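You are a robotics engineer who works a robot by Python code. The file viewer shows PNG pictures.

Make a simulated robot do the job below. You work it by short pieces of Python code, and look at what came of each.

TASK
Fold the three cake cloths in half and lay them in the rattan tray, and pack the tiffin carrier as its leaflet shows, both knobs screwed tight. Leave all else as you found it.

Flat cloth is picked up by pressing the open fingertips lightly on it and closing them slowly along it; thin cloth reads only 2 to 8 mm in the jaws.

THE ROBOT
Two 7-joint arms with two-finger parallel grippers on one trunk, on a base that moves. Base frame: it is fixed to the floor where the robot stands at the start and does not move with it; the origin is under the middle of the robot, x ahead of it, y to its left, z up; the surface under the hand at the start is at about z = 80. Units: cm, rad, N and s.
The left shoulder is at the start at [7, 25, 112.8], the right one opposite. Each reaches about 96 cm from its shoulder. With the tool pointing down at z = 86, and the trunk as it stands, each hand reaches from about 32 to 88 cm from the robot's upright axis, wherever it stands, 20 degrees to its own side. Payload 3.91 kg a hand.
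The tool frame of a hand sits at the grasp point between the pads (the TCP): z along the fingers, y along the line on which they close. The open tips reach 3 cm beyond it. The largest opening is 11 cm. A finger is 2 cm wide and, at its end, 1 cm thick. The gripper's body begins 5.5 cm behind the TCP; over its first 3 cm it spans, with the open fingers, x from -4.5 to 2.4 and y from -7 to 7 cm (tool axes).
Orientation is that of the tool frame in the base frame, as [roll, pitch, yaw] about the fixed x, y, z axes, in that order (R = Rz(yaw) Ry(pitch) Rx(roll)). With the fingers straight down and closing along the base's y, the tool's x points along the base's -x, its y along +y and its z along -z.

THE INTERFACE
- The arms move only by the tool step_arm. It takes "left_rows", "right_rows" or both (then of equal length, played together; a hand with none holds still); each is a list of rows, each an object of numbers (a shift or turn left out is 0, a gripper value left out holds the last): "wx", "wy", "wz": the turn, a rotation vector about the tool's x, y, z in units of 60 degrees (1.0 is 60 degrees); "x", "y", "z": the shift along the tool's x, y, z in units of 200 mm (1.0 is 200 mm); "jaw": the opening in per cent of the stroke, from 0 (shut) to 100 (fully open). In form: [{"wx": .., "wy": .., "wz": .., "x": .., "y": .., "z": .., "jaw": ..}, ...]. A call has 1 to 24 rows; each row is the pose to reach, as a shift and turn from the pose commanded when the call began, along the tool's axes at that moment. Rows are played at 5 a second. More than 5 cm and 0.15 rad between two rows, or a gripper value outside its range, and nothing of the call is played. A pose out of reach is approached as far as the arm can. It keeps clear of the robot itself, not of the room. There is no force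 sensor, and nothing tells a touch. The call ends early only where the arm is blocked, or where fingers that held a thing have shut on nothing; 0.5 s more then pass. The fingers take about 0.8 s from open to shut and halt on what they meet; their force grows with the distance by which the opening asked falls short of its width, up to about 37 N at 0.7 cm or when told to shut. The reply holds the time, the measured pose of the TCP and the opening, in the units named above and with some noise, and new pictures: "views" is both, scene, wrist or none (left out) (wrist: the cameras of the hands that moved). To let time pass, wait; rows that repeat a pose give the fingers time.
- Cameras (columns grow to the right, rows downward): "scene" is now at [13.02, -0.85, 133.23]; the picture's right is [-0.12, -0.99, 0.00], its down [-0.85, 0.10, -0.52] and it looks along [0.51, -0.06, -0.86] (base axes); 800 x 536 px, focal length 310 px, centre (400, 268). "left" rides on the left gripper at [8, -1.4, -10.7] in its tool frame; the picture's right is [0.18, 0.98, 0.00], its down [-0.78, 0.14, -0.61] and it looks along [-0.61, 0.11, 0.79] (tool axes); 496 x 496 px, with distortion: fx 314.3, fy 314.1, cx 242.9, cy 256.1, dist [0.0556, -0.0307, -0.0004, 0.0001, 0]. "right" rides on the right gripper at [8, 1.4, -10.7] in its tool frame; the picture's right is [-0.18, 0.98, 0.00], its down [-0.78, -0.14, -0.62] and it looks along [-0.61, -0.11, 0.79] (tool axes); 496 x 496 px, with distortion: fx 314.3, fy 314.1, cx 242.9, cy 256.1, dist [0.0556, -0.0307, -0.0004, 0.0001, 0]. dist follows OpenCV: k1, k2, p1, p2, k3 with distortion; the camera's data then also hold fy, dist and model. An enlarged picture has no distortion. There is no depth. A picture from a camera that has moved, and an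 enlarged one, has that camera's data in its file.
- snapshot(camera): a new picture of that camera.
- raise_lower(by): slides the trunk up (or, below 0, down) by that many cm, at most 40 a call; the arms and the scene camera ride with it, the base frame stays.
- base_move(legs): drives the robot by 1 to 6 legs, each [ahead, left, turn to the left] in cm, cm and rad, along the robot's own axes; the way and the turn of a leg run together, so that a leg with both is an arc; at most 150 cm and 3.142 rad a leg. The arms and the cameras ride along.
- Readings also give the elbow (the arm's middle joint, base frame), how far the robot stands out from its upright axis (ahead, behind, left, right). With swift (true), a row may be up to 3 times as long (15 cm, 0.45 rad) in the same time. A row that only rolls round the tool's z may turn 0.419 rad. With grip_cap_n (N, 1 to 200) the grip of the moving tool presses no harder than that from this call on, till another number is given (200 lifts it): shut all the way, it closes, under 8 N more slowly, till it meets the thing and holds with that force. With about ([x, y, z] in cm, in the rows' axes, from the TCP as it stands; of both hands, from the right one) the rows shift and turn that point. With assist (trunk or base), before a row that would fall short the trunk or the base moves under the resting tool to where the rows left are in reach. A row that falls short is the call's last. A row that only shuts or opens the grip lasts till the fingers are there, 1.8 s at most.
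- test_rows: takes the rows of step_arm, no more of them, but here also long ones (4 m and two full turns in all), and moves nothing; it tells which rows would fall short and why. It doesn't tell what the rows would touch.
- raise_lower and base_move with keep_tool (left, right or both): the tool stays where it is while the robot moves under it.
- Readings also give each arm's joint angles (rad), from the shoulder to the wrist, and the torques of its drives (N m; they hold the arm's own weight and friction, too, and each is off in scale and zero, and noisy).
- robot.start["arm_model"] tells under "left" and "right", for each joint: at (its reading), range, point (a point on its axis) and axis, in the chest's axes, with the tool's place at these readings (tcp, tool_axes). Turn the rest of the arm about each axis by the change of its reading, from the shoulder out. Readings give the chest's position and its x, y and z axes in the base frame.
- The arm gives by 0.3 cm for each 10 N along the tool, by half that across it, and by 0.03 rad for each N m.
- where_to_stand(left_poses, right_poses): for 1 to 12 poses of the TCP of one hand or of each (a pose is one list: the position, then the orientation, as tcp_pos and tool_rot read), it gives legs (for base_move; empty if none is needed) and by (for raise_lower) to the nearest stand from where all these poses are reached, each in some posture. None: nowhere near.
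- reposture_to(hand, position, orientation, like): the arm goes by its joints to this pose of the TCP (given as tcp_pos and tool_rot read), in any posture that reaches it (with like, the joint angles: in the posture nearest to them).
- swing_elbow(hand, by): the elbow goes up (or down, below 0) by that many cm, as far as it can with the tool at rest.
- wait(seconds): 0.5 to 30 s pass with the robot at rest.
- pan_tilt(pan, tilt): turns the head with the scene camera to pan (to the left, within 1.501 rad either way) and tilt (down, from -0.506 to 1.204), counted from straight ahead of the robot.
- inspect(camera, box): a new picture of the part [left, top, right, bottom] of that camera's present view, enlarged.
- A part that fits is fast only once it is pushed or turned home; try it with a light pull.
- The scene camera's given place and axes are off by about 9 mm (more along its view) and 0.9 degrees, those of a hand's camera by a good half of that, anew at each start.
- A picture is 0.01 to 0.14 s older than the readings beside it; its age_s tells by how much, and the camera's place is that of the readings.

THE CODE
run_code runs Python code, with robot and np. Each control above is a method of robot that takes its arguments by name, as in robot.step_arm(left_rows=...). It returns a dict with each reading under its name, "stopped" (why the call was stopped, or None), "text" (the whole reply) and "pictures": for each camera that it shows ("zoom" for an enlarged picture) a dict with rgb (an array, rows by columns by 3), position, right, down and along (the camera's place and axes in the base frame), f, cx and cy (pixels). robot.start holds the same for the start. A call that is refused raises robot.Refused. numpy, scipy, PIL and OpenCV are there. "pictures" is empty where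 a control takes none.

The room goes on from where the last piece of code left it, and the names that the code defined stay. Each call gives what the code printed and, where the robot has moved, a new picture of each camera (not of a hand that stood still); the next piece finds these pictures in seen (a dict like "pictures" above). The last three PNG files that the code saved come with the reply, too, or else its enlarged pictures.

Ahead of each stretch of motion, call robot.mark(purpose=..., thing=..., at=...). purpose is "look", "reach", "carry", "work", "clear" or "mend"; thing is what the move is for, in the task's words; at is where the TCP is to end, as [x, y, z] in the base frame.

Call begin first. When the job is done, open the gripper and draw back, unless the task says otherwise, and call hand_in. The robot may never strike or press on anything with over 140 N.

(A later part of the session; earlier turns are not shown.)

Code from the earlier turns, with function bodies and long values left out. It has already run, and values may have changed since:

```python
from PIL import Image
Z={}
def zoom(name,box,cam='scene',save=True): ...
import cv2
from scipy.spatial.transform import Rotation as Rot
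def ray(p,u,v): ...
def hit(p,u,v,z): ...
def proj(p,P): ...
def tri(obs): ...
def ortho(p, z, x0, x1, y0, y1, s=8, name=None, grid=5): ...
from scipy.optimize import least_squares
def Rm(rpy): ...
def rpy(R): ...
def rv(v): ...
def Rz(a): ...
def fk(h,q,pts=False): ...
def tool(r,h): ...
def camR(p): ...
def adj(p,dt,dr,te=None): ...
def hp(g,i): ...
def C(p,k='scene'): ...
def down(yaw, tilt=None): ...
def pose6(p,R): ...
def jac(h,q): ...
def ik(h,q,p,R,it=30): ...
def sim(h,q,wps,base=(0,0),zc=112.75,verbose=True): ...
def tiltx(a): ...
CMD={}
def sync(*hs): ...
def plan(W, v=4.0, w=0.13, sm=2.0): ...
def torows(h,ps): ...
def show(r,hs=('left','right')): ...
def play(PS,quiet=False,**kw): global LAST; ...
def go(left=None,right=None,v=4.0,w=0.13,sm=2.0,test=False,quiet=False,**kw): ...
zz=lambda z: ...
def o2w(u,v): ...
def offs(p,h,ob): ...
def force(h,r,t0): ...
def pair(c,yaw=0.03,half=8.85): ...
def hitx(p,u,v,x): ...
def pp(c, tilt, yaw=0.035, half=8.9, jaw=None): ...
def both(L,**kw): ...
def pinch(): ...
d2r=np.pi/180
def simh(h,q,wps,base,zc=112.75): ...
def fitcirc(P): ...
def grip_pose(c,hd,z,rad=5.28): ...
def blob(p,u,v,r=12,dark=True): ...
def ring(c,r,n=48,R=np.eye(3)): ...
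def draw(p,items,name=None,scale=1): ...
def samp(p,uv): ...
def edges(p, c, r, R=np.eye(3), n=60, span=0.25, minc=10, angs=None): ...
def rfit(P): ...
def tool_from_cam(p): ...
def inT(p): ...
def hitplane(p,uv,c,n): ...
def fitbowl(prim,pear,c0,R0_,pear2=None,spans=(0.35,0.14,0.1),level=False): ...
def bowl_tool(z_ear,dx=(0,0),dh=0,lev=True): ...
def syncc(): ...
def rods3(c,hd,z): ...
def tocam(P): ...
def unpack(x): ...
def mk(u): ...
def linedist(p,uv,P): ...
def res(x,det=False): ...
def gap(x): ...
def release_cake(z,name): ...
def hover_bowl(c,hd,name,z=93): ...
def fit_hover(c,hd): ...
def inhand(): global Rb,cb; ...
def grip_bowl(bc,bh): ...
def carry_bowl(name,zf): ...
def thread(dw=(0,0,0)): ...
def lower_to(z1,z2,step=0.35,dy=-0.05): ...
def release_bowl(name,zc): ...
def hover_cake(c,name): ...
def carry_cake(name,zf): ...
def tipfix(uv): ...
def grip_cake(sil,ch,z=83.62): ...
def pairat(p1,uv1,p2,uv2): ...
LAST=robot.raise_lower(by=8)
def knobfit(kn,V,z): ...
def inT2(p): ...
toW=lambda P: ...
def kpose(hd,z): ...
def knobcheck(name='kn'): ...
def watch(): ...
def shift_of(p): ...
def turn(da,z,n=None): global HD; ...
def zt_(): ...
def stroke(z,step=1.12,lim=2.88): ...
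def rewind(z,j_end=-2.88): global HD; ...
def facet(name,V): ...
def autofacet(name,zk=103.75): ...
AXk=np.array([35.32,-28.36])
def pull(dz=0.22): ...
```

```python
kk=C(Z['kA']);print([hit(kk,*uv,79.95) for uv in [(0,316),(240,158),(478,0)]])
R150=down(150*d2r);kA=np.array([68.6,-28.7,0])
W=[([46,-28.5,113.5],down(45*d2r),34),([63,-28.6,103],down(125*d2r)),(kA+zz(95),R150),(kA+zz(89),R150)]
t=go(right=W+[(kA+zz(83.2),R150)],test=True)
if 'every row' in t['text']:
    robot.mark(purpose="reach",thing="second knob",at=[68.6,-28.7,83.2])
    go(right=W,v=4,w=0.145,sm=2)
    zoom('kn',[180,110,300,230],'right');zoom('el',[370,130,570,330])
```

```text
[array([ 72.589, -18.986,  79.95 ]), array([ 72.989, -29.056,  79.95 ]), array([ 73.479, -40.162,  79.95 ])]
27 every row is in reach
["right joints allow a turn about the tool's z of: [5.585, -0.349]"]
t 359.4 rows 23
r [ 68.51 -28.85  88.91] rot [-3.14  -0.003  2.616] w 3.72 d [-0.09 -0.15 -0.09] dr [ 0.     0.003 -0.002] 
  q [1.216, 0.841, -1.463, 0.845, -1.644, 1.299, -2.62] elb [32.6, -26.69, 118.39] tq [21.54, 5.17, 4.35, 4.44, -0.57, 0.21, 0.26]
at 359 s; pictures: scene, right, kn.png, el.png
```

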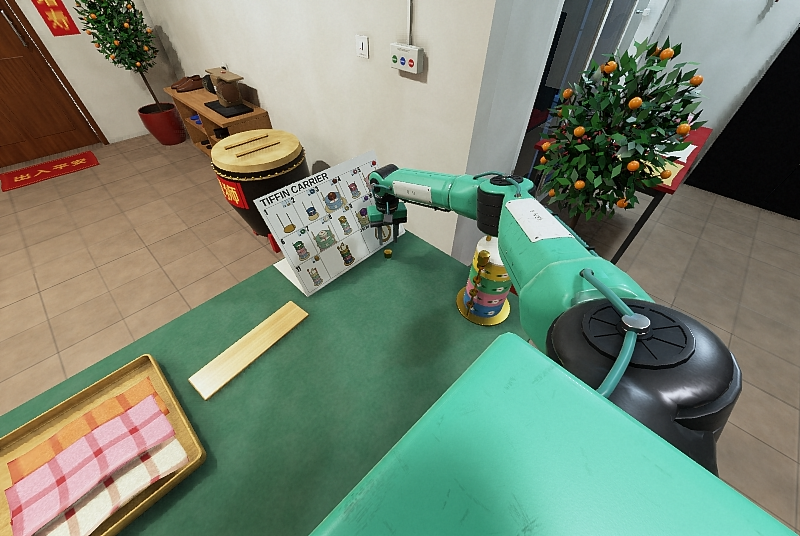

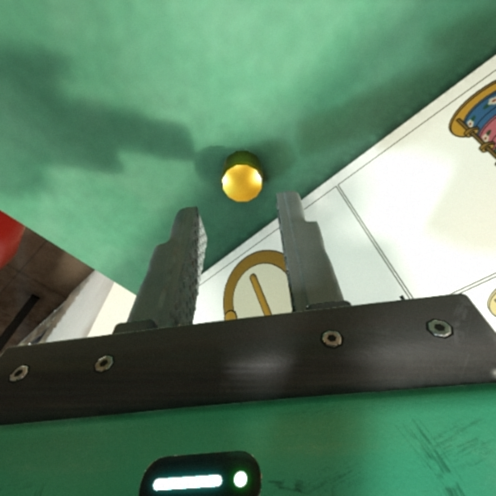

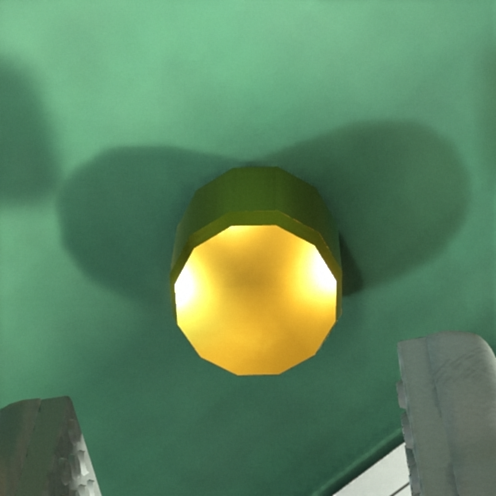

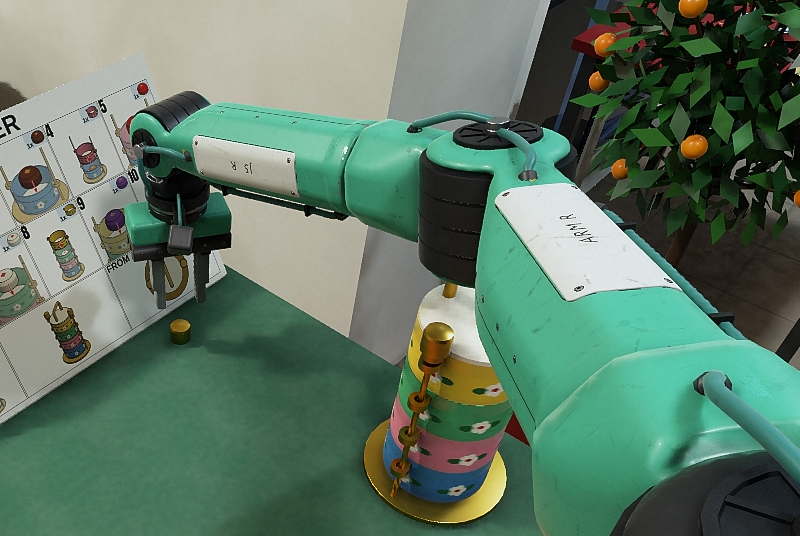

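```python
el=C(Z['el']);o,d=ray(el,462,286);E=np.array(LAST['right_elbow']);D=np.linalg.norm(E[:2]-o[:2])
for rr in (4.5,2,0): print('elbow low point',o+d*(D-rr)/np.linalg.norm(d[:2]))
kn=C(Z['kn'],'right2');V=[(233,225),(275,225),(315,246),(336,282),(335,321),(314,355),(278,374),(237,375),(200,356),(177,323),(175,285),(194,248)]
for z in (81.9,82.1,82.3):
    c,r,fl=knobfit(kn,V,z);b=hit(kn,257,167,z-2.13);print(z,c,r,'flat normal',fl,'bottom edge dist',np.linalg.norm(b[:2]-c))
print(tri([(kn,256,300),(kk,321,181)]))
```

```text
elbow low point [ 31.687 -22.173 114.333]
elbow low point [ 32.721 -24.449 112.425]
elbow low point [ 33.549 -26.27  110.899]
81.9 [ 68.703 -28.906] 1.1942311913930004 flat normal 20.768636204851198 bottom edge dist 1.2080738927266639
82.1 [ 68.632 -28.843] 1.1805230213953206 flat normal 20.768636204851322 bottom edge dist 1.1854240365648285
82.3 [ 68.562 -28.78 ] 1.1668148513999599 flat normal 20.768636204851376 bottom edge dist 1.1627742467763866
(array([ 68.699, -28.804,  81.958]), [0.07139201452459239, 0.07139201452460624])
at 359 s; pictures: none, as the robot has not moved
```

```python
kA=np.array([68.68,-28.88,0]);syncc()
go(right=[(kA+zz(86),R150),(kA+zz(83.2),R150,31)],v=[1.6,1.3],sm=1.5)
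go(right=[(None,None,0)],sm=0,grip_cap_n=200)
zoom('kn',[180,150,300,270],'right')
if LAST['right_gripper_width']>2.2:
    robot.mark(purpose="carry",thing="second knob",at=[34.3,-41.55,105.5])
    syncc();p0,R0_=CMD['right'];R163=down(161*d2r)
    W=[(p0+zz(5),R0_),([63,-32,102],down(152*d2r)),([50,-39,111.5],down(156*d2r)),([38,-41.6,111.5],R163),([34.35,-41.55,110.3],R163)]
    t=go(right=W,test=True)
    if 'every row' in t['text']:
        go(right=W,v=[2.2,4,4,3.5,2],w=0.145,sm=2)
        zoom('kn2',[170,130,310,270],'right');zoom('s3',[490,200,540,255])
```

```text
["right joints allow a turn about the tool's z of: [5.585, -0.175]"]
t 361.0 rows 6
r [ 68.67 -28.84  83.24] rot [3.138 0.004 2.616] w 3.41 d [-0.01  0.04  0.04] dr [ 0.001 -0.005 -0.002] 
  q [1.14, 0.763, -1.454, 0.703, -1.63, 1.206, -2.688] elb [33.7, -24.4, 115.5] tq [21.45, 5.94, 2.94, 3.94, -0.57, 0.3, 0.26]
["right joints allow a turn about the tool's z of: [5.585, -0.175]"]
t 361.7 rows 2
r [ 68.68 -28.82  83.21] rot [3.138 0.002 2.616] w 2.42 d [-0.    0.06  0.01] dr [ 0.002 -0.004 -0.002] 
  q [1.14, 0.761, -1.454, 0.702, -1.628, 1.208, -2.688] elb [33.82, -24.39, 115.52] tq [19.95, 5.62, 2.8, 4.34, -0.4, 0.48, 0.23]
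16 every row is in reach
["right joints allow a turn about the tool's z of: [5.76, 0.0]"]
t 365.8 rows 18
r [ 34.28 -41.58 110.27] rot [ 3.14  -0.004  2.81 ] w 2.42 d [-0.07 -0.03 -0.03] dr [0.003 0.003 0.   ] 
  q [1.438, 1.847, -1.438, 1.782, -1.532, 1.569, -2.875] elb [-2.81, -37.09, 129.5] tq [0.81, 1.58, 6.46, 2.93, -0.52, 0.21, 0.14]
at 366 s; pictures: scene, right, kn.png, kn2.png, s3.png
```

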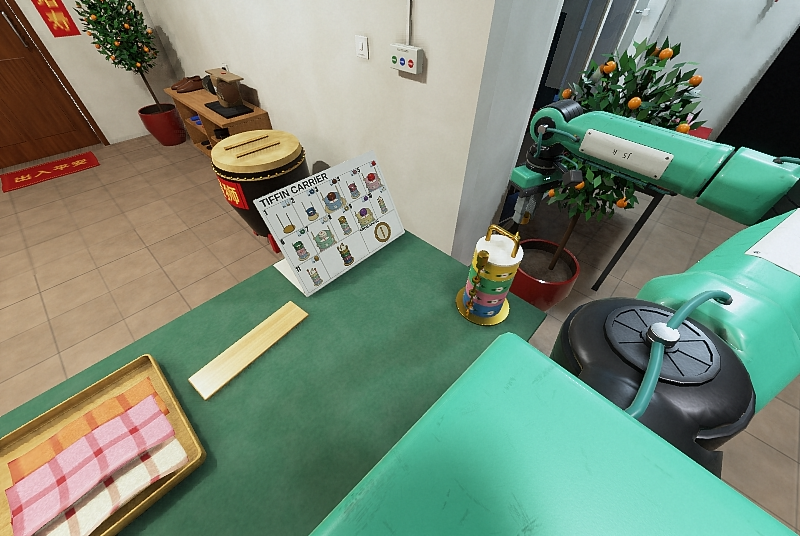

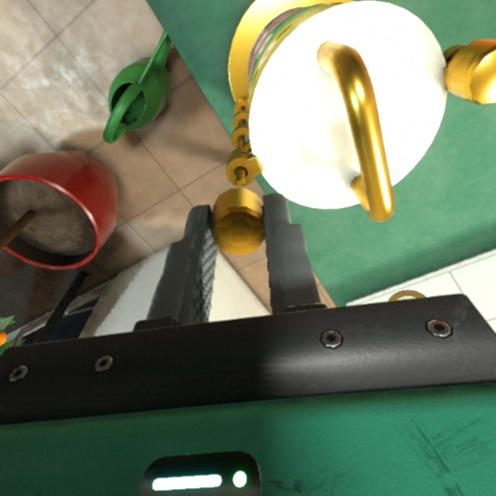

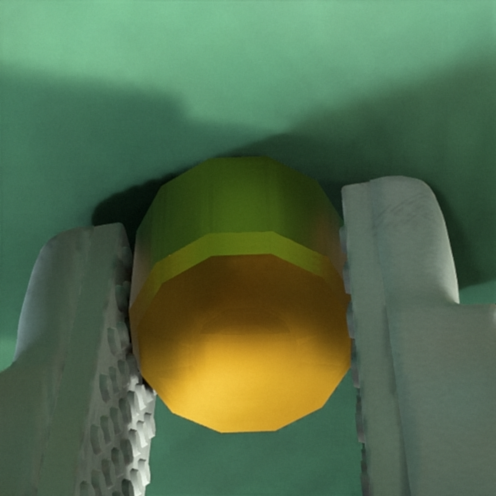

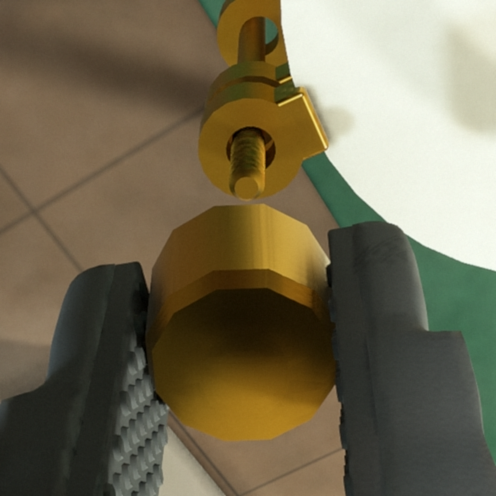

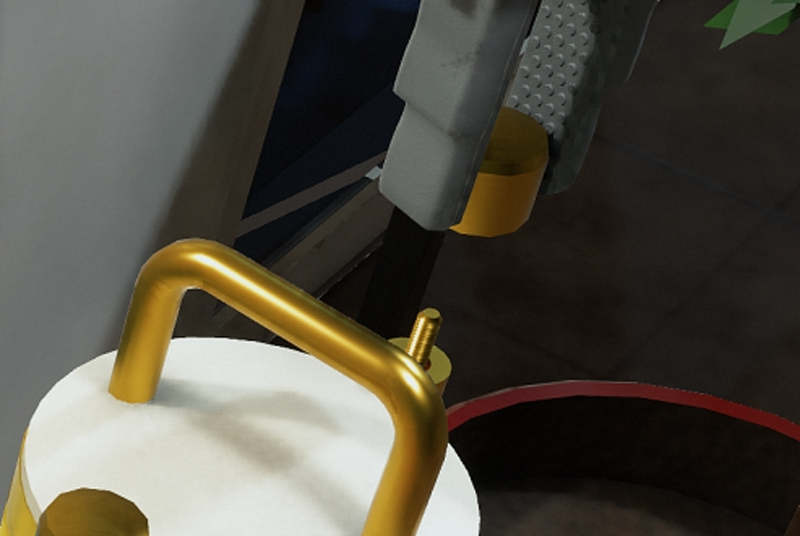

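```python
from scipy.optimize import minimize
zoom('kz',[200,185,280,265],'right',save=False);zoom('kt',[205,140,285,220],'right',save=False)
def polyfit_tool(p,zk,c0=(0.1,0.03)):
    def score(c,ph,r):
        a=ph+np.arange(12)*np.pi/6;P=np.c_[c[0]+r*np.cos(a),c[1]+r*np.sin(a)];Q=np.roll(P,-1,0)
        pts=np.concatenate([P+(Q-P)*s for s in (.08,.25,.5,.75,.92)]);n=np.tile(np.c_[np.cos(a+np.pi/12),np.sin(a+np.pi/12)],(5,1))
        f=lambda d:samp(p,proj(p,np.c_[pts+n*d,np.full(len(pts),zk)])[None])[0]
        return np.nanmean(np.minimum(np.linalg.norm(f(.012)-f(-.012),axis=1),30))
    best=max(((score(np.array(c0)+[dx,dy],ph,1.19),dx,dy,ph) for dx in np.arange(-.2,.21,.02) for dy in np.arange(-.1,.11,.02) for ph in np.arange(0,30,5)*d2r))
    x0=np.r_[np.array(c0)+best[1:3],best[3]/5,1.19];o=minimize(lambda x:-score(x[:2],x[2]*5,x[3]),x0,method='Nelder-Mead',options=dict(initial_simplex=x0+np.vstack([np.zeros(4),np.eye(4)*.01])))
    return o.x,-o.fun
print('knob1 final',tool_from_cam(Z['kz0'])[0],polyfit_tool(inT2(Z['kz0']),1.3))
kz=inT2(Z['kz']);x_,sc=polyfit_tool(kz,1.3);print('knob2',x_,sc)
zk=(1.3+10.43)*1.197/x_[3]-10.43;x2,sc=polyfit_tool(kz,zk);print(zk,x2,sc)
t_,R_=tool_from_cam(Z['kt']);kt=inT2(Z['kn2']);print('told',t_,'tip',hit(kt,248,188,t_[2]-103.3),'rod at ear',hit(kt,249,145,t_[2]-101.62))
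s3=C(Z['s3']);print('scene tip',hit(s3,431,313,103.24), tri([(s3,431,313),(C(Z['kn2'],'right2'),248,188)]))
a=x2[2]*5+np.arange(12)*np.pi/6;P=np.c_[x2[0]+x2[3]*np.cos(a),x2[1]+x2[3]*np.sin(a),np.full(12,zk)]
Image.fromarray(np.hstack([draw(kz,[(P,(255,0,0))]),Z['kt']['rgb']])).save('o.png')
```

```text
knob1 final [ 35.379 -28.307 105.052] (array([-0.068,  0.017,  0.075,  1.196]), np.float64(27.991437911987305))
knob2 [0.15  0.048 0.081 1.192] 27.05224609375
1.3458127503995616 [0.119 0.042 0.081 1.197] 27.03424072265625
told [ 34.356 -41.639 110.277] tip [-0.079 -0.022  6.977] rod at ear [-0.046 -0.018  8.657]
scene tip [ 34.35  -41.565 103.24 ] (array([ 34.432, -41.711, 103.138]), [0.030130974628786507, 0.030130974628798872])
at 366 s; pictures: o.png
```

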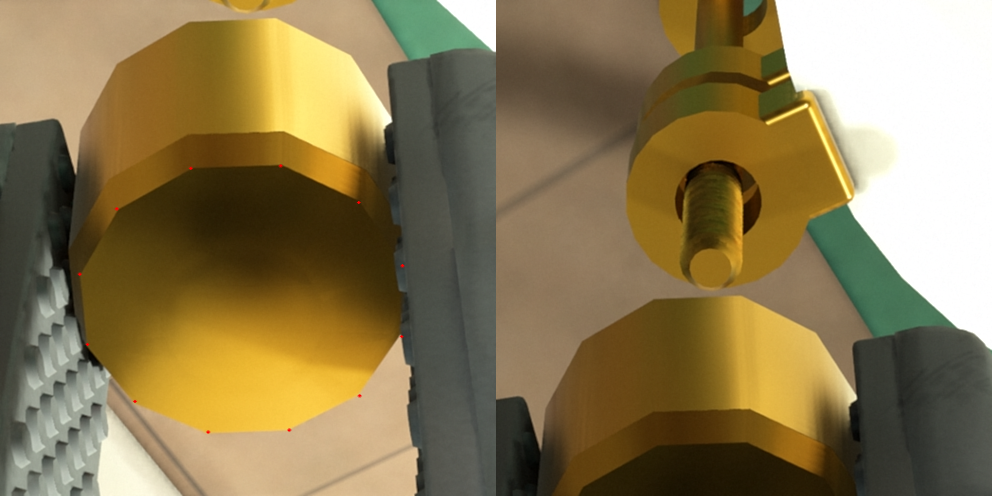

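```python
syncc();t_,R_=CMD['right'];kc=np.array([0.12,0.04,0]);rod_w=(t_+R_@np.array([-0.07,-0.02,0]))[:2];AX=rod_w.copy();HD=161*d2r
go(right=[kpose(HD,108.6),kpose(HD,107.1)],v=1.0,sm=1,quiet=True)
t_,R_=tool_from_cam(robot.snapshot(camera='right')['pictures']['right']);err=rod_w-(t_+R_@kc)[:2];print('err',err);AX=AX+err
t0={'right':np.array(LAST['right_joint torques'])}
for z in (106.45,105.7,105.25):
    r=go(right=[kpose(HD,z)],v=0.35,sm=0,quiet=True);zm=r['right_tcp_pos'][2];t_,R_=tool_from_cam(robot.snapshot(camera='right')['pictures']['right'])
    print(z,t_,'err',rod_w-(t_+R_@kc)[:2],force('right',r,t0['right']))
    if zm-z>0.17: break
zoom('s3',[490,205,540,260]);zoom('kn',[170,130,310,270],'right')
```

```text
["right joints allow a turn about the tool's z of: [5.76, 0.0]"]
err [0.069 0.017]
["right joints allow a turn about the tool's z of: [5.76, 0.0]"]
106.45 [ 34.526 -41.752 106.793] err [-0.009 -0.006] [-0.205 -0.738  7.263]
at 368 s; pictures: scene, right, s3.png, kn.png
```

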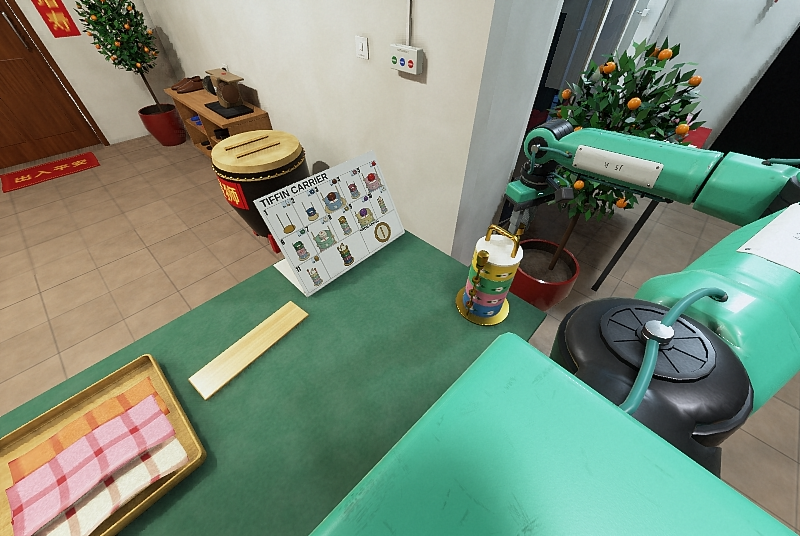

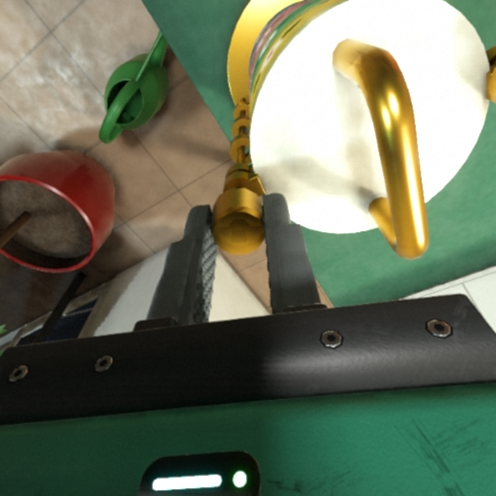

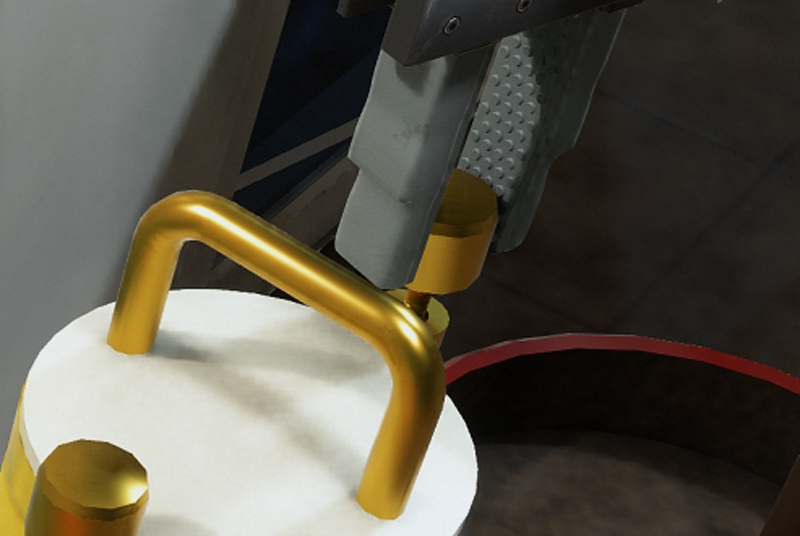

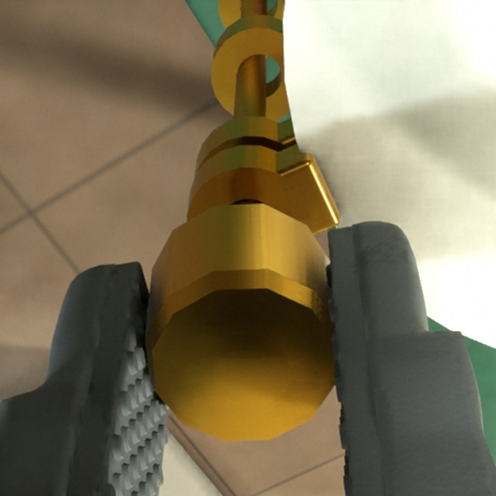

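```python
zoom('kt2',[205,140,285,220],'right',save=False)
kt0,kt2=inT2(Z['kt']),inT2(Z['kt2'])
# prism from its corners
ob=[((191,19),'b',0),((277,18),'b',1),((352,54),'b',2),((117,62),'b',-1),((192,132),'s',0),((283,131),'s',1),((361,168),'s',2),((112,175),'s',-1)]
def f(x):
    return np.concatenate([proj(kz,[0.119+x[4]+x[0]*np.cos(x[1]+k*np.pi/6),0.042+x[0]*np.sin(x[1]+k*np.pi/6),x[2] if w=='b' else x[3]])-uv for uv,w,k in ob]+[[x[4]*1000]])
s=least_squares(f,[1.3,-0.1,3.5,1.5,0]);print(s.x,s.fun.round(1))
a=cv2.resize(Z['kt']['rgb'],None,fx=1.5,fy=1.5,interpolation=cv2.INTER_CUBIC);b=cv2.resize(Z['kt2']['rgb'],None,fx=1.5,fy=1.5,interpolation=cv2.INTER_CUBIC)
g=lambda im:(255*(im/255.)**0.7).astype(np.uint8)
Image.fromarray(np.hstack([g(a),g(b)])).save('o.png')
```

```text
[ 1.274 -0.133  3.452  1.717  0.   ] [ 3.6  2.1  3.  -0.7  3.1 -1.1  7.9  0.8 -5.6  0.9 -2.7 -2.1  1.7 -1.5 -2.   1.9  0.2]
at 368 s; pictures: o.png
```

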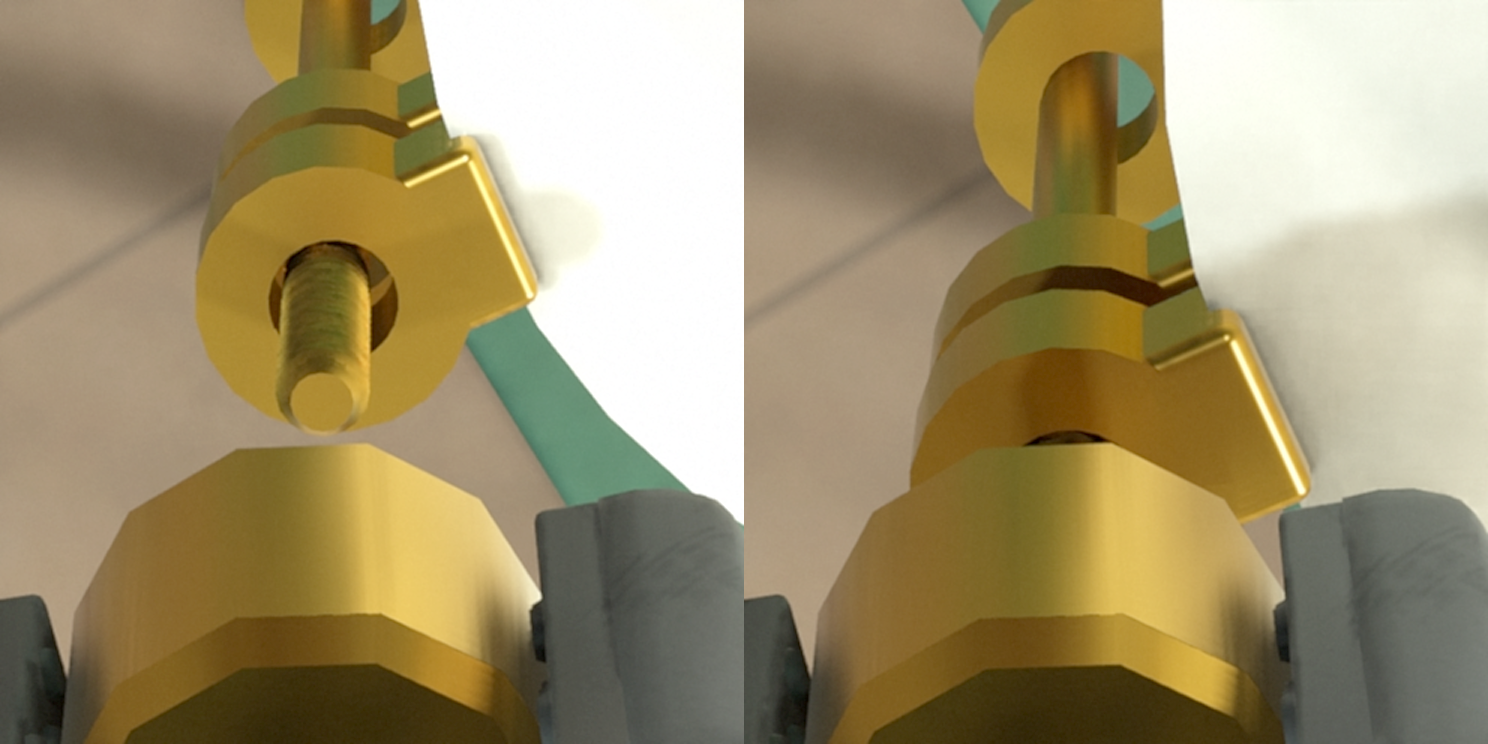

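```python
t0_,R0k=tool_from_cam(Z['kt']);t2_,R2k=tool_from_cam(Z['kt2']);print('tilt change',Rot.from_matrix(R0k.T@R2k).as_rotvec())
for dz in (-0.1,0,0.1):
    d0=t0_[2]-101.62+dz;d2=t2_[2]-101.62+dz
    A0=np.array([hit(kt0,u/1.5,v/1.5,d0) for u,v in [(467,156),(532,298),(408,183),(333,241)]]);A2=np.array([hit(kt2,u/1.5,v/1.5,d2) for u,v in [(487,338),(559,492),(414,367),(324,430)]])
    tip=hit(kt0,322/1.5,402/1.5,d0-1.68);sh=(A2-A0).mean(0)
    zb=d2-1.68;e=np.mean([hit(kt2,238/1.5,448/1.5,zb),hit(kt2,367/1.5,444/1.5,zb)],0);L_=np.linalg.norm(hit(kt2,238/1.5,448/1.5,zb)-hit(kt2,367/1.5,444/1.5,zb))
    print(dz,'shift',(A2-A0)[:,:2].round(3).tolist(),'rod now',(tip+sh)[:2],'zb',zb,'edge mid',e,'edge len',L_,'R',L_/2/np.sin(np.pi/12))
for k,(u,v) in enumerate([(127,513),(238,448),(367,444),(480,497)]): print(hit(kt2,u/1.5,v/1.5,3.48))
print(fitcirc([hit(kt2,u/1.5,v/1.5,3.48) for u,v in [(127,513),(238,448),(367,444),(480,497),(75,611),(540,596)]]))
```

```text
tilt change [ 0.005 -0.009  0.   ]
-0.1 shift [[0.283, 0.065], [0.323, 0.051], [0.295, 0.048], [0.311, 0.04]] rod now [0.272 0.015] zb 3.393372638415004 edge mid [1.366 0.169 3.393] edge len 0.6613930309226251 R 1.277713219791536
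0 shift [[0.276, 0.065], [0.315, 0.051], [0.288, 0.047], [0.304, 0.038]] rod now [0.218 0.005] zb 3.4933726384150035 edge mid [1.318 0.158 3.493] edge len 0.6662035847705964 R 1.2870064961925554
0.1 shift [[0.269, 0.065], [0.307, 0.051], [0.281, 0.046], [0.297, 0.036]] rod now [ 0.164 -0.006] zb 3.593372638415003 edge mid [1.27  0.147 3.593] edge len 0.671014138618568 R 1.2962997725935754
[ 1.11  -0.817  3.48 ]
[ 1.371 -0.17   3.48 ]
[1.277 0.489 3.48 ]
[0.877 1.017 3.48 ]
(array([ 0.097, -0.026]), np.float64(1.2879779272768426), array([-0.004, -0.006, -0.001,  0.014,  0.006, -0.009]))
at 368 s; pictures: none, as the robot has not moved
```

```python
AX=AX+(R2k@np.array([0.13,0.03,0]))[:2]
go(right=[kpose(HD,106.95)],v=0.6,sm=0,quiet=True)
t0={'right':np.array(LAST['right_joint torques'])}
for z in (106.45,105.7,105.25):
    r=go(right=[kpose(HD,z)],v=0.35,sm=0,quiet=True);zm=r['right_tcp_pos'][2];t_,R_=tool_from_cam(robot.snapshot(camera='right')['pictures']['right'])
    print(z,t_,'bottom moved',(t_+R_@[0,0,3.5])-(t2_+R2k@[0,0,3.5]),force('right',r,t0['right']))
    if zm-z>0.17: break
zoom('s3',[490,205,540,260]);zoom('kn',[170,130,310,270],'right')
```

```text
["right joints allow a turn about the tool's z of: [5.76, 0.0]"]
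["right joints allow a turn about the tool's z of: [5.76, 0.0]"]
106.45 [ 34.476 -41.691 106.462] bottom moved [-0.059  0.07  -0.331] [-0.975  0.853  1.487]
["right joints allow a turn about the tool's z of: [5.76, 0.0]"]
105.7 [ 34.465 -41.706 105.7  ] bottom moved [-0.068  0.054 -1.094] [-2.452  1.222  1.968]
["right joints allow a turn about the tool's z of: [5.76, 0.0]"]
105.25 [ 34.419 -41.731 105.468] bottom moved [-0.115  0.028 -1.326] [-4.112  0.145  8.156]
at 371 s; pictures: scene, right, s3.png, kn.png
```

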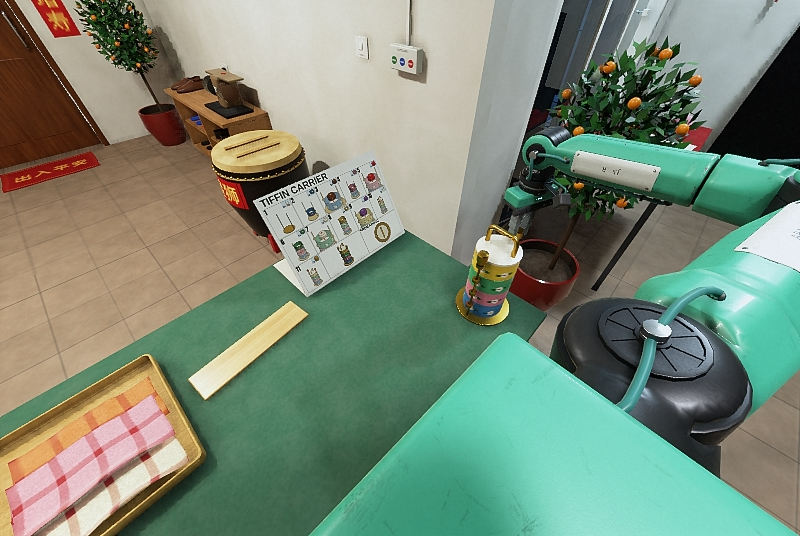

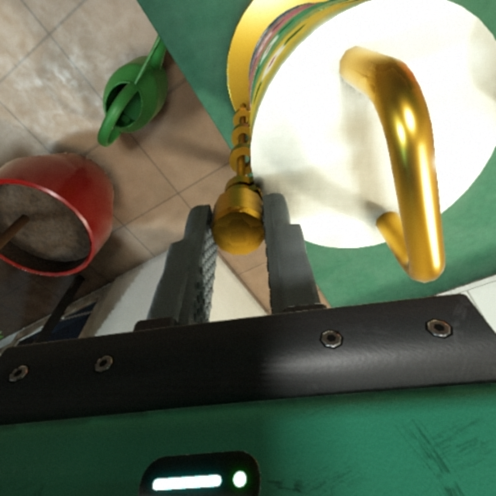

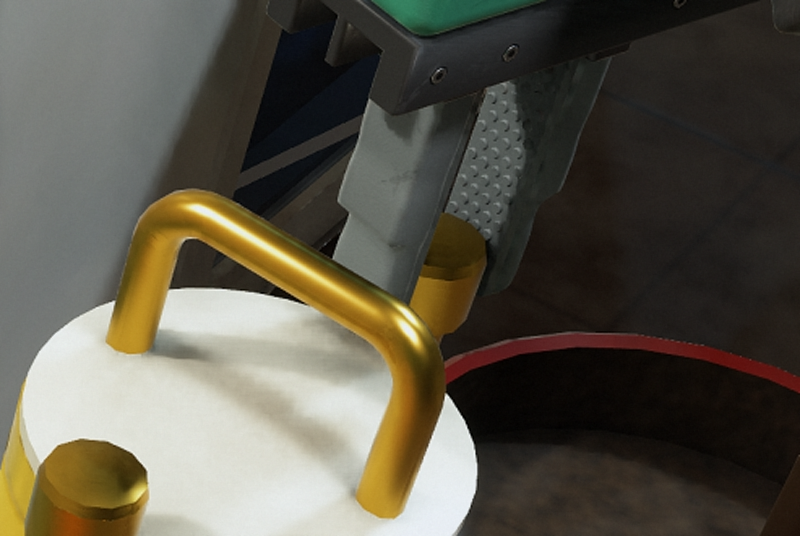

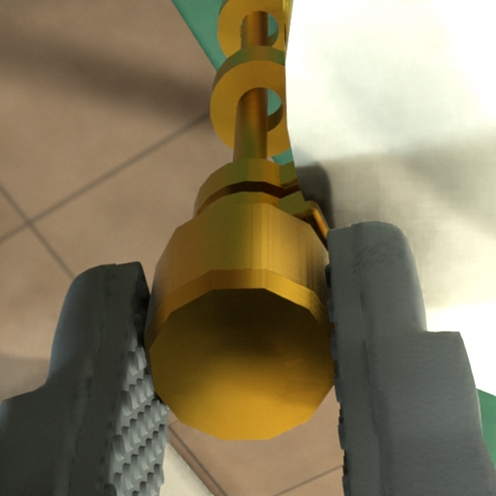

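```python
robot.mark(purpose="work",thing="second knob",at=[34.35,-41.65,105.1])
kc=np.array([0.1,0.02,0]);p,R=CMD['right'];AX=(p+R@kc)[:2]+[-0.03,0];REF=watch()
z_a=zt_()[2]
r=turn(-2.88,105.2,n=20);print(zt_())
if max(abs(v) for v in shift_of(watch())[1][:2])<4:
    r=turn(-(2.88-LAST['right_joint angles'][6]),105.15,n=20);print(zt_(),'sank',z_a-zt_()[2])
```

```text
["right joints allow a turn about the tool's z of: [2.967, -2.967]"]
hd -4 cmdz 105.2 pos [ 34.13 -41.66 105.41] lag 0.009 j7 -0.005 tq7 0.23 w 2.4 F [-3.7 -0.2  7.7] [(0, 0, 0.95), (0, 0, 0.99), (0, 0, 0.99)]
[ 34.232 -41.596 105.416]
["right joints allow a turn about the tool's z of: [0.0, -5.76]"]
hd -169 cmdz 105.15 pos [ 34.37 -41.65 105.36] lag 0.010 j7 2.88 tq7 0.18 w 2.4 F [-2.3  1.   6.5] [(0, 0, 0.97), (0, 0, 0.99), (0, 0, 1.0)]
[ 34.453 -41.669 105.376] sank 0.09217983632034077
at 380 s; pictures: scene, right, 603_zoom.png, 605_zoom.png, 607_zoom.png
```

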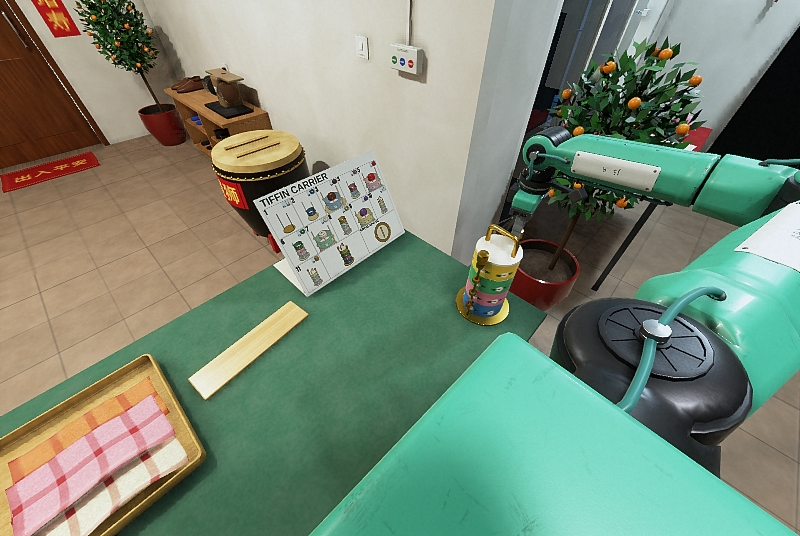

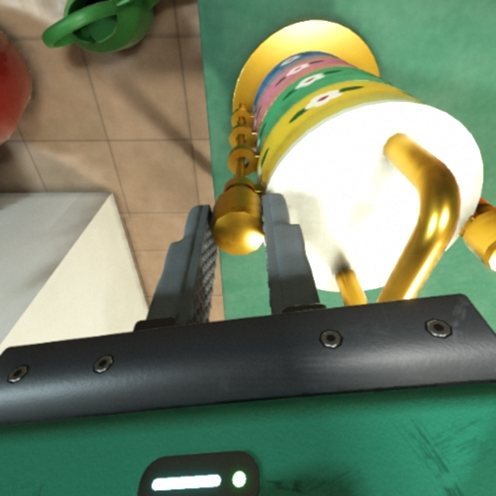

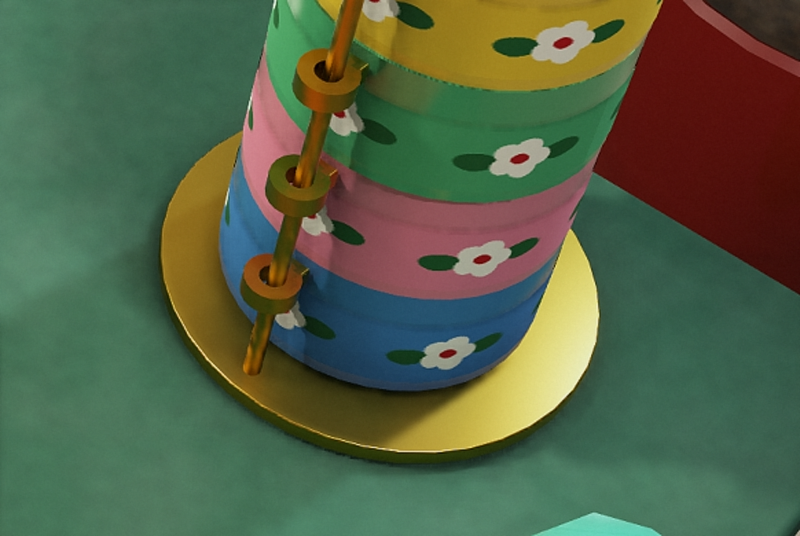

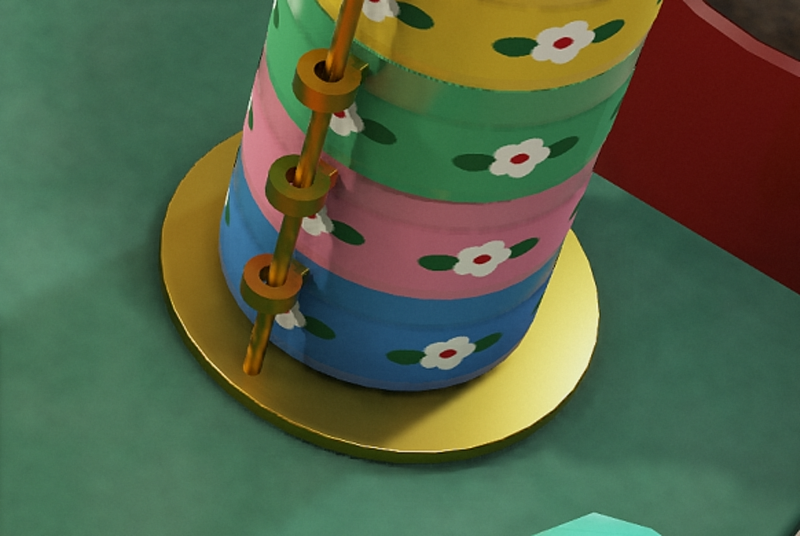

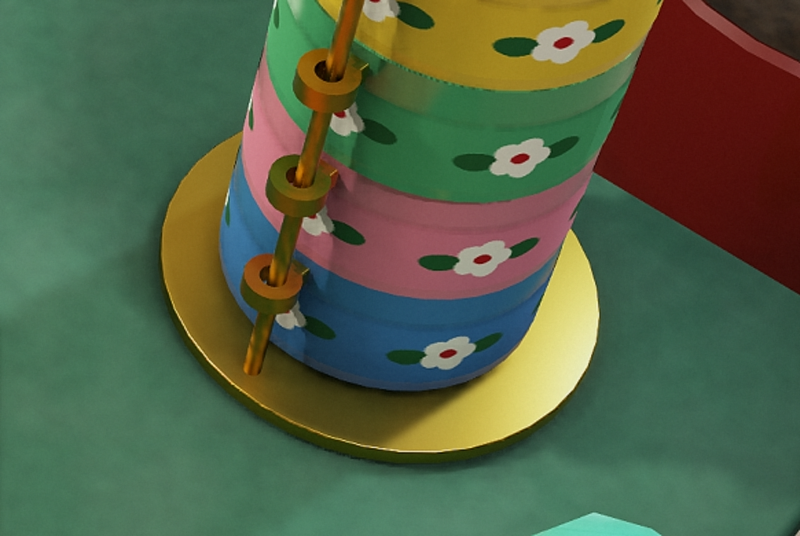

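```python
def rewind(z,j_end=-2.88):
    global HD,LAST
    R=CMD['right'][1];p=np.r_[AX,z]
    play({'right':[(p,R,34)]},quiet=True)
    tot=LAST['right_joint angles'][6]-j_end;n=int(np.ceil(tot/0.40))+1
    s_=np.cumsum([0.5]+[1]*(n-2)+[0.5]);s_=s_/s_[-1]*tot
    r=robot.step_arm(right_rows=[dict(wz=float(-a/(np.pi/3)),jaw=34.) for a in s_]);LAST=r
    if r['stopped']: print(r['text']);return False
    HD+=tot;CMD['right']=(p,R@Rz(-tot))
    r=play({'right':[(p,CMD['right'][1],0)]},quiet=True);print('regrip w',r['right_gripper_width'],zt_());return True
kc=np.zeros(3);ok=True
for z in (105.27,105.2):
    if not rewind(z): break
    t0={'right':np.array(LAST['right_joint torques'])};z_a=zt_()[2]
    for dz in (0.12,0.18):
        r=turn(-min(2.88,2.88-LAST['right_joint angles'][6]),z-dz,n=20)
        if r['stopped'] or max(abs(v) for v in shift_of(watch())[1][:2])>4 or r['right_joint torques'][6]>0.42: ok=False;break
    print('sank',z_a-zt_()[2])
    if not ok: break
zoom('s3',[490,205,540,260]);zoom('kn',[170,130,310,270],'right')
```

```text
["right joints allow a turn about the tool's z of: [0.0, -5.76]"]
["right joints allow a turn about the tool's z of: [5.76, 0.0]"]
regrip w 2.51 [ 34.349 -41.739 105.277]
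["right joints allow a turn about the tool's z of: [2.967, -2.967]"]
hd -4 cmdz 105.14999999999999 pos [ 34.19 -41.65 105.22] lag 0.006 j7 -0.005 tq7 0.26 w 2.49 F [-1.8 -0.9 -0.1] [(0, 0, 0.97), (-1, 0, 0.98), (0, -1, 0.98)]
["right joints allow a turn about the tool's z of: [0.0, -5.76]"]
hd -169 cmdz 105.08999999999999 pos [ 34.3  -41.62 105.18] lag 0.002 j7 2.878 tq7 0.17 w 2.49 F [2.1 0.3 0.4] [(0, 0, 0.96), (-1, 0, 1.0), (0, 0, 1.0)]
sank 0.11138877103350353
["right joints allow a turn about the tool's z of: [0.0, -5.76]"]
["right joints allow a turn about the tool's z of: [5.76, 0.0]"]
regrip w 2.49 [ 34.273 -41.694 105.228]
["right joints allow a turn about the tool's z of: [2.967, -2.967]"]
hd -4 cmdz 105.08 pos [ 34.28 -41.66 105.18] lag 0.007 j7 -0.009 tq7 0.16 w 2.49 F [ 2.2 -1.3  3.2] [(-1, 0, 0.94), (-1, 0, 0.98), (0, -1, 0.98)]
["right joints allow a turn about the tool's z of: [0.0, -5.76]"]
hd -169 cmdz 105.02 pos [ 34.2  -41.64 105.13] lag 0.004 j7 2.878 tq7 0.31 w 2.49 F [-1.3 -0.8  1.8] [(0, 0, 0.94), (0, 0, 0.98), (0, -1, 0.98)]
sank 0.10660818223206547
at 407 s; pictures: scene, s3.png, kn.png
```

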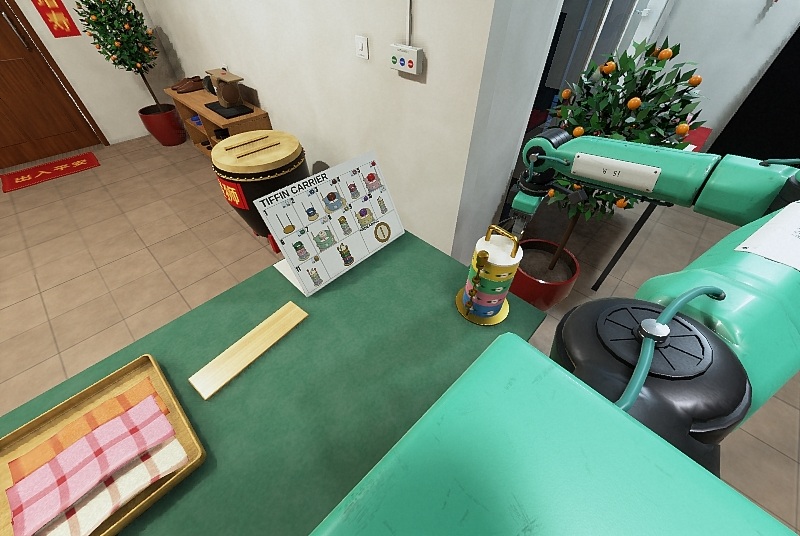

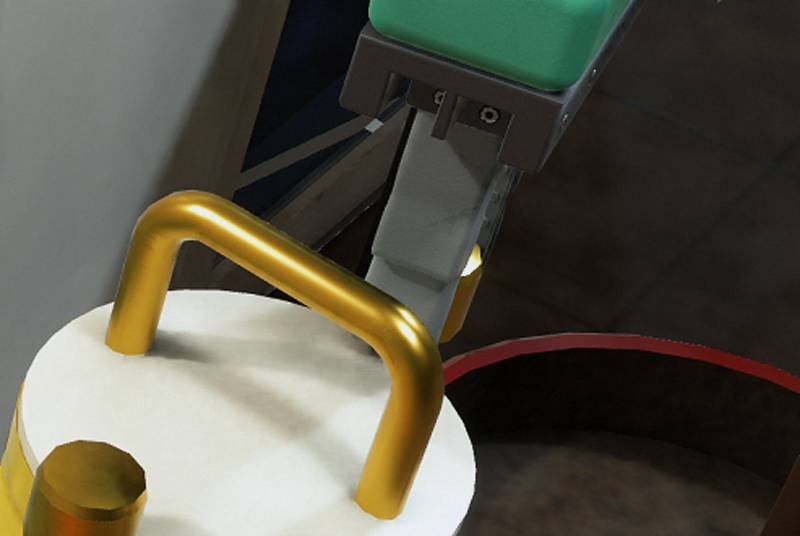

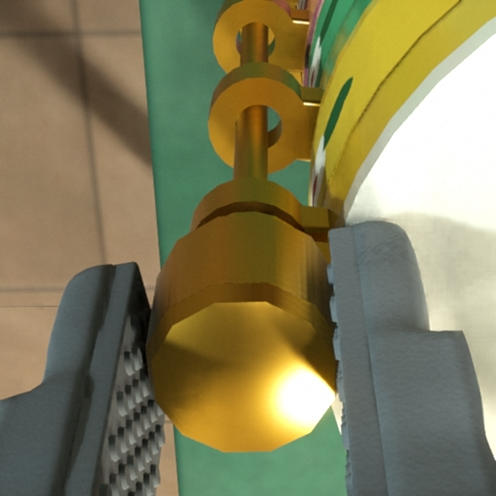

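```python
AXk=np.array([34.33,-41.66])
if rewind(105.15,j_end=-1.6):
    t0={'right':np.array(LAST['right_joint torques'])}
    def fac(n): zoom(n,[205,190,285,270],'right',save=False);autofacet(n)
    fac('f0');r=turn(-1.4,105.08);fac('f1');hi=0
    for i in range(9):
        r=turn(-0.28,105.08,n=2);fac('f2');sh=shift_of(watch())
        if r['right_joint torques'][6]>0.42: hi+=1
        if hi>=2 or r['stopped'] or max(abs(v) for v in sh[1][:2])>4: break
zoom('kn',[170,130,310,270],'right')
```

```text
["right joints allow a turn about the tool's z of: [0.0, -5.76]"]
["right joints allow a turn about the tool's z of: [4.538, -1.396]"]
regrip w 2.51 [ 34.273 -41.543 105.107]
f0 score 40.1 [ 34.292 -41.689] r 1.204 flat normal 2.7
["right joints allow a turn about the tool's z of: [3.142, -2.793]"]
hd 8 cmdz 105.08 pos [ 34.32 -41.64 105.08] lag 0.008 j7 -0.206 tq7 0.34 w 2.46 F [-0.8 -0.9  3.1] [(0, 0, 0.96), (0, 0, 0.99), (0, 0, 0.99)]
f1 score 38.2 [ 34.31  -41.606] r 1.199 flat normal 21.9
["right joints allow a turn about the tool's z of: [2.793, -2.967]"]
hd -8 cmdz 105.08 pos [ 34.26 -41.66 105.07] lag 0.007 j7 0.073 tq7 0.44 w 2.44 F [ 2.  -0.6  0.3] [(-1, 0, 0.96), (-1, 0, 1.0), (0, 0, 0.99)]
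f2 score 39.5 [ 34.326 -41.599] r 1.199 flat normal 9.9
["right joints allow a turn about the tool's z of: [2.618, -3.316]"]
hd -24 cmdz 105.08 pos [ 34.27 -41.67 105.07] lag 0.010 j7 0.353 tq7 0.45 w 2.44 F [-3.5 -0.9  2.6] [(-1, 0, 0.95), (-1, 0, 0.99), (0, 0, 0.98)]
f2 score 35.4 [ 34.328 -41.595] r 1.199 flat normal 26.3
at 415 s; pictures: scene, right, kn.png
```

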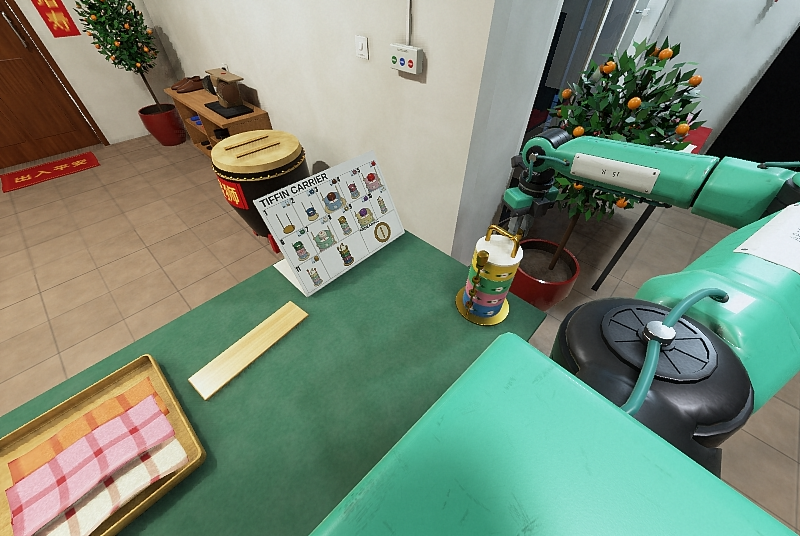

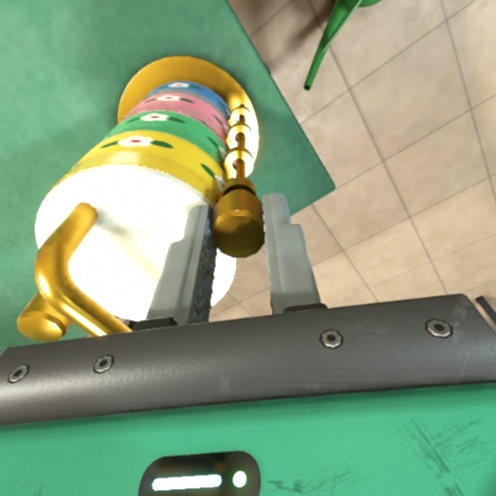

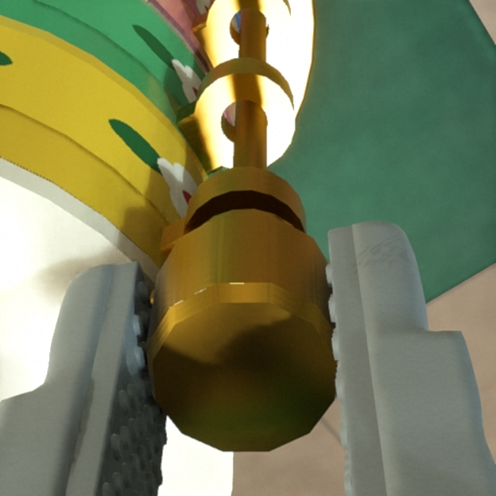

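```python
import io,contextlib
def facv(n='f2'):
    zoom(n,[205,190,285,270],'right',save=False);b=io.StringIO()
    with contextlib.redirect_stdout(b): autofacet(n)
    print(b.getvalue().strip());return float(b.getvalue().split()[-1])
prev=26.3;still=0
for i in range(8):
    r=turn(-0.28,105.08,n=2);f_=facv();mv=(prev-f_+5)%30-5;prev=f_;print('   knob moved %.1f'%mv)
    still=still+1 if mv<2.5 else 0
    if still>=2 or r['stopped'] or max(abs(v) for v in shift_of(watch())[1][:2])>4 or r['right_joint angles'][6]>2.6: break
zoom('kn',[170,130,310,270],'right')
```

```text
["right joints allow a turn about the tool's z of: [2.269, -3.491]"]
hd -40 cmdz 105.08 pos [ 34.24 -41.65 105.06] lag 0.014 j7 0.63 tq7 0.66 w 2.4 F [-2.7 -0.3  1.9] [(0, 0, 0.97), (0, 0, 0.99), (0, 0, 0.99)]
f2 score 34.9 [ 34.362 -41.602] r 1.199 flat normal 13.2
   knob moved 13.1
["right joints allow a turn about the tool's z of: [2.094, -3.84]"]
hd -56 cmdz 105.08 pos [ 34.29 -41.72 105.07] lag 0.016 j7 0.904 tq7 0.52 w 2.46 F [ 1.4 -1.7  1.6] [(-1, 0, 0.95), (0, 0, 0.98), (0, 0, 0.99)]
f2 score 33.2 [ 34.368 -41.612] r 1.197 flat normal 6.0
   knob moved 7.2
["right joints allow a turn about the tool's z of: [1.745, -4.189]"]
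hd -72 cmdz 105.08 pos [ 34.24 -41.63 105.04] lag 0.010 j7 1.192 tq7 0.38 w 2.53 F [-1.5  1.3  0.8] [(-1, 0, 0.98), (-1, 0, 0.98), (0, 0, 1.0)]
f2 score 34.9 [ 34.378 -41.63 ] r 1.200 flat normal 5.6
   knob moved 0.4
["right joints allow a turn about the tool's z of: [1.396, -4.363]"]
hd -89 cmdz 105.08 pos [ 34.24 -41.61 105.03] lag 0.006 j7 1.477 tq7 0.39 w 2.44 F [-1.8  1.8 -1.2] [(-1, 0, 0.98), (-1, 0, 0.98), (0, 0, 1.0)]
f2 score 35.5 [ 34.378 -41.649] r 1.199 flat normal 7.1
   knob moved -1.5
at 418 s; pictures: scene, right, kn.png
```

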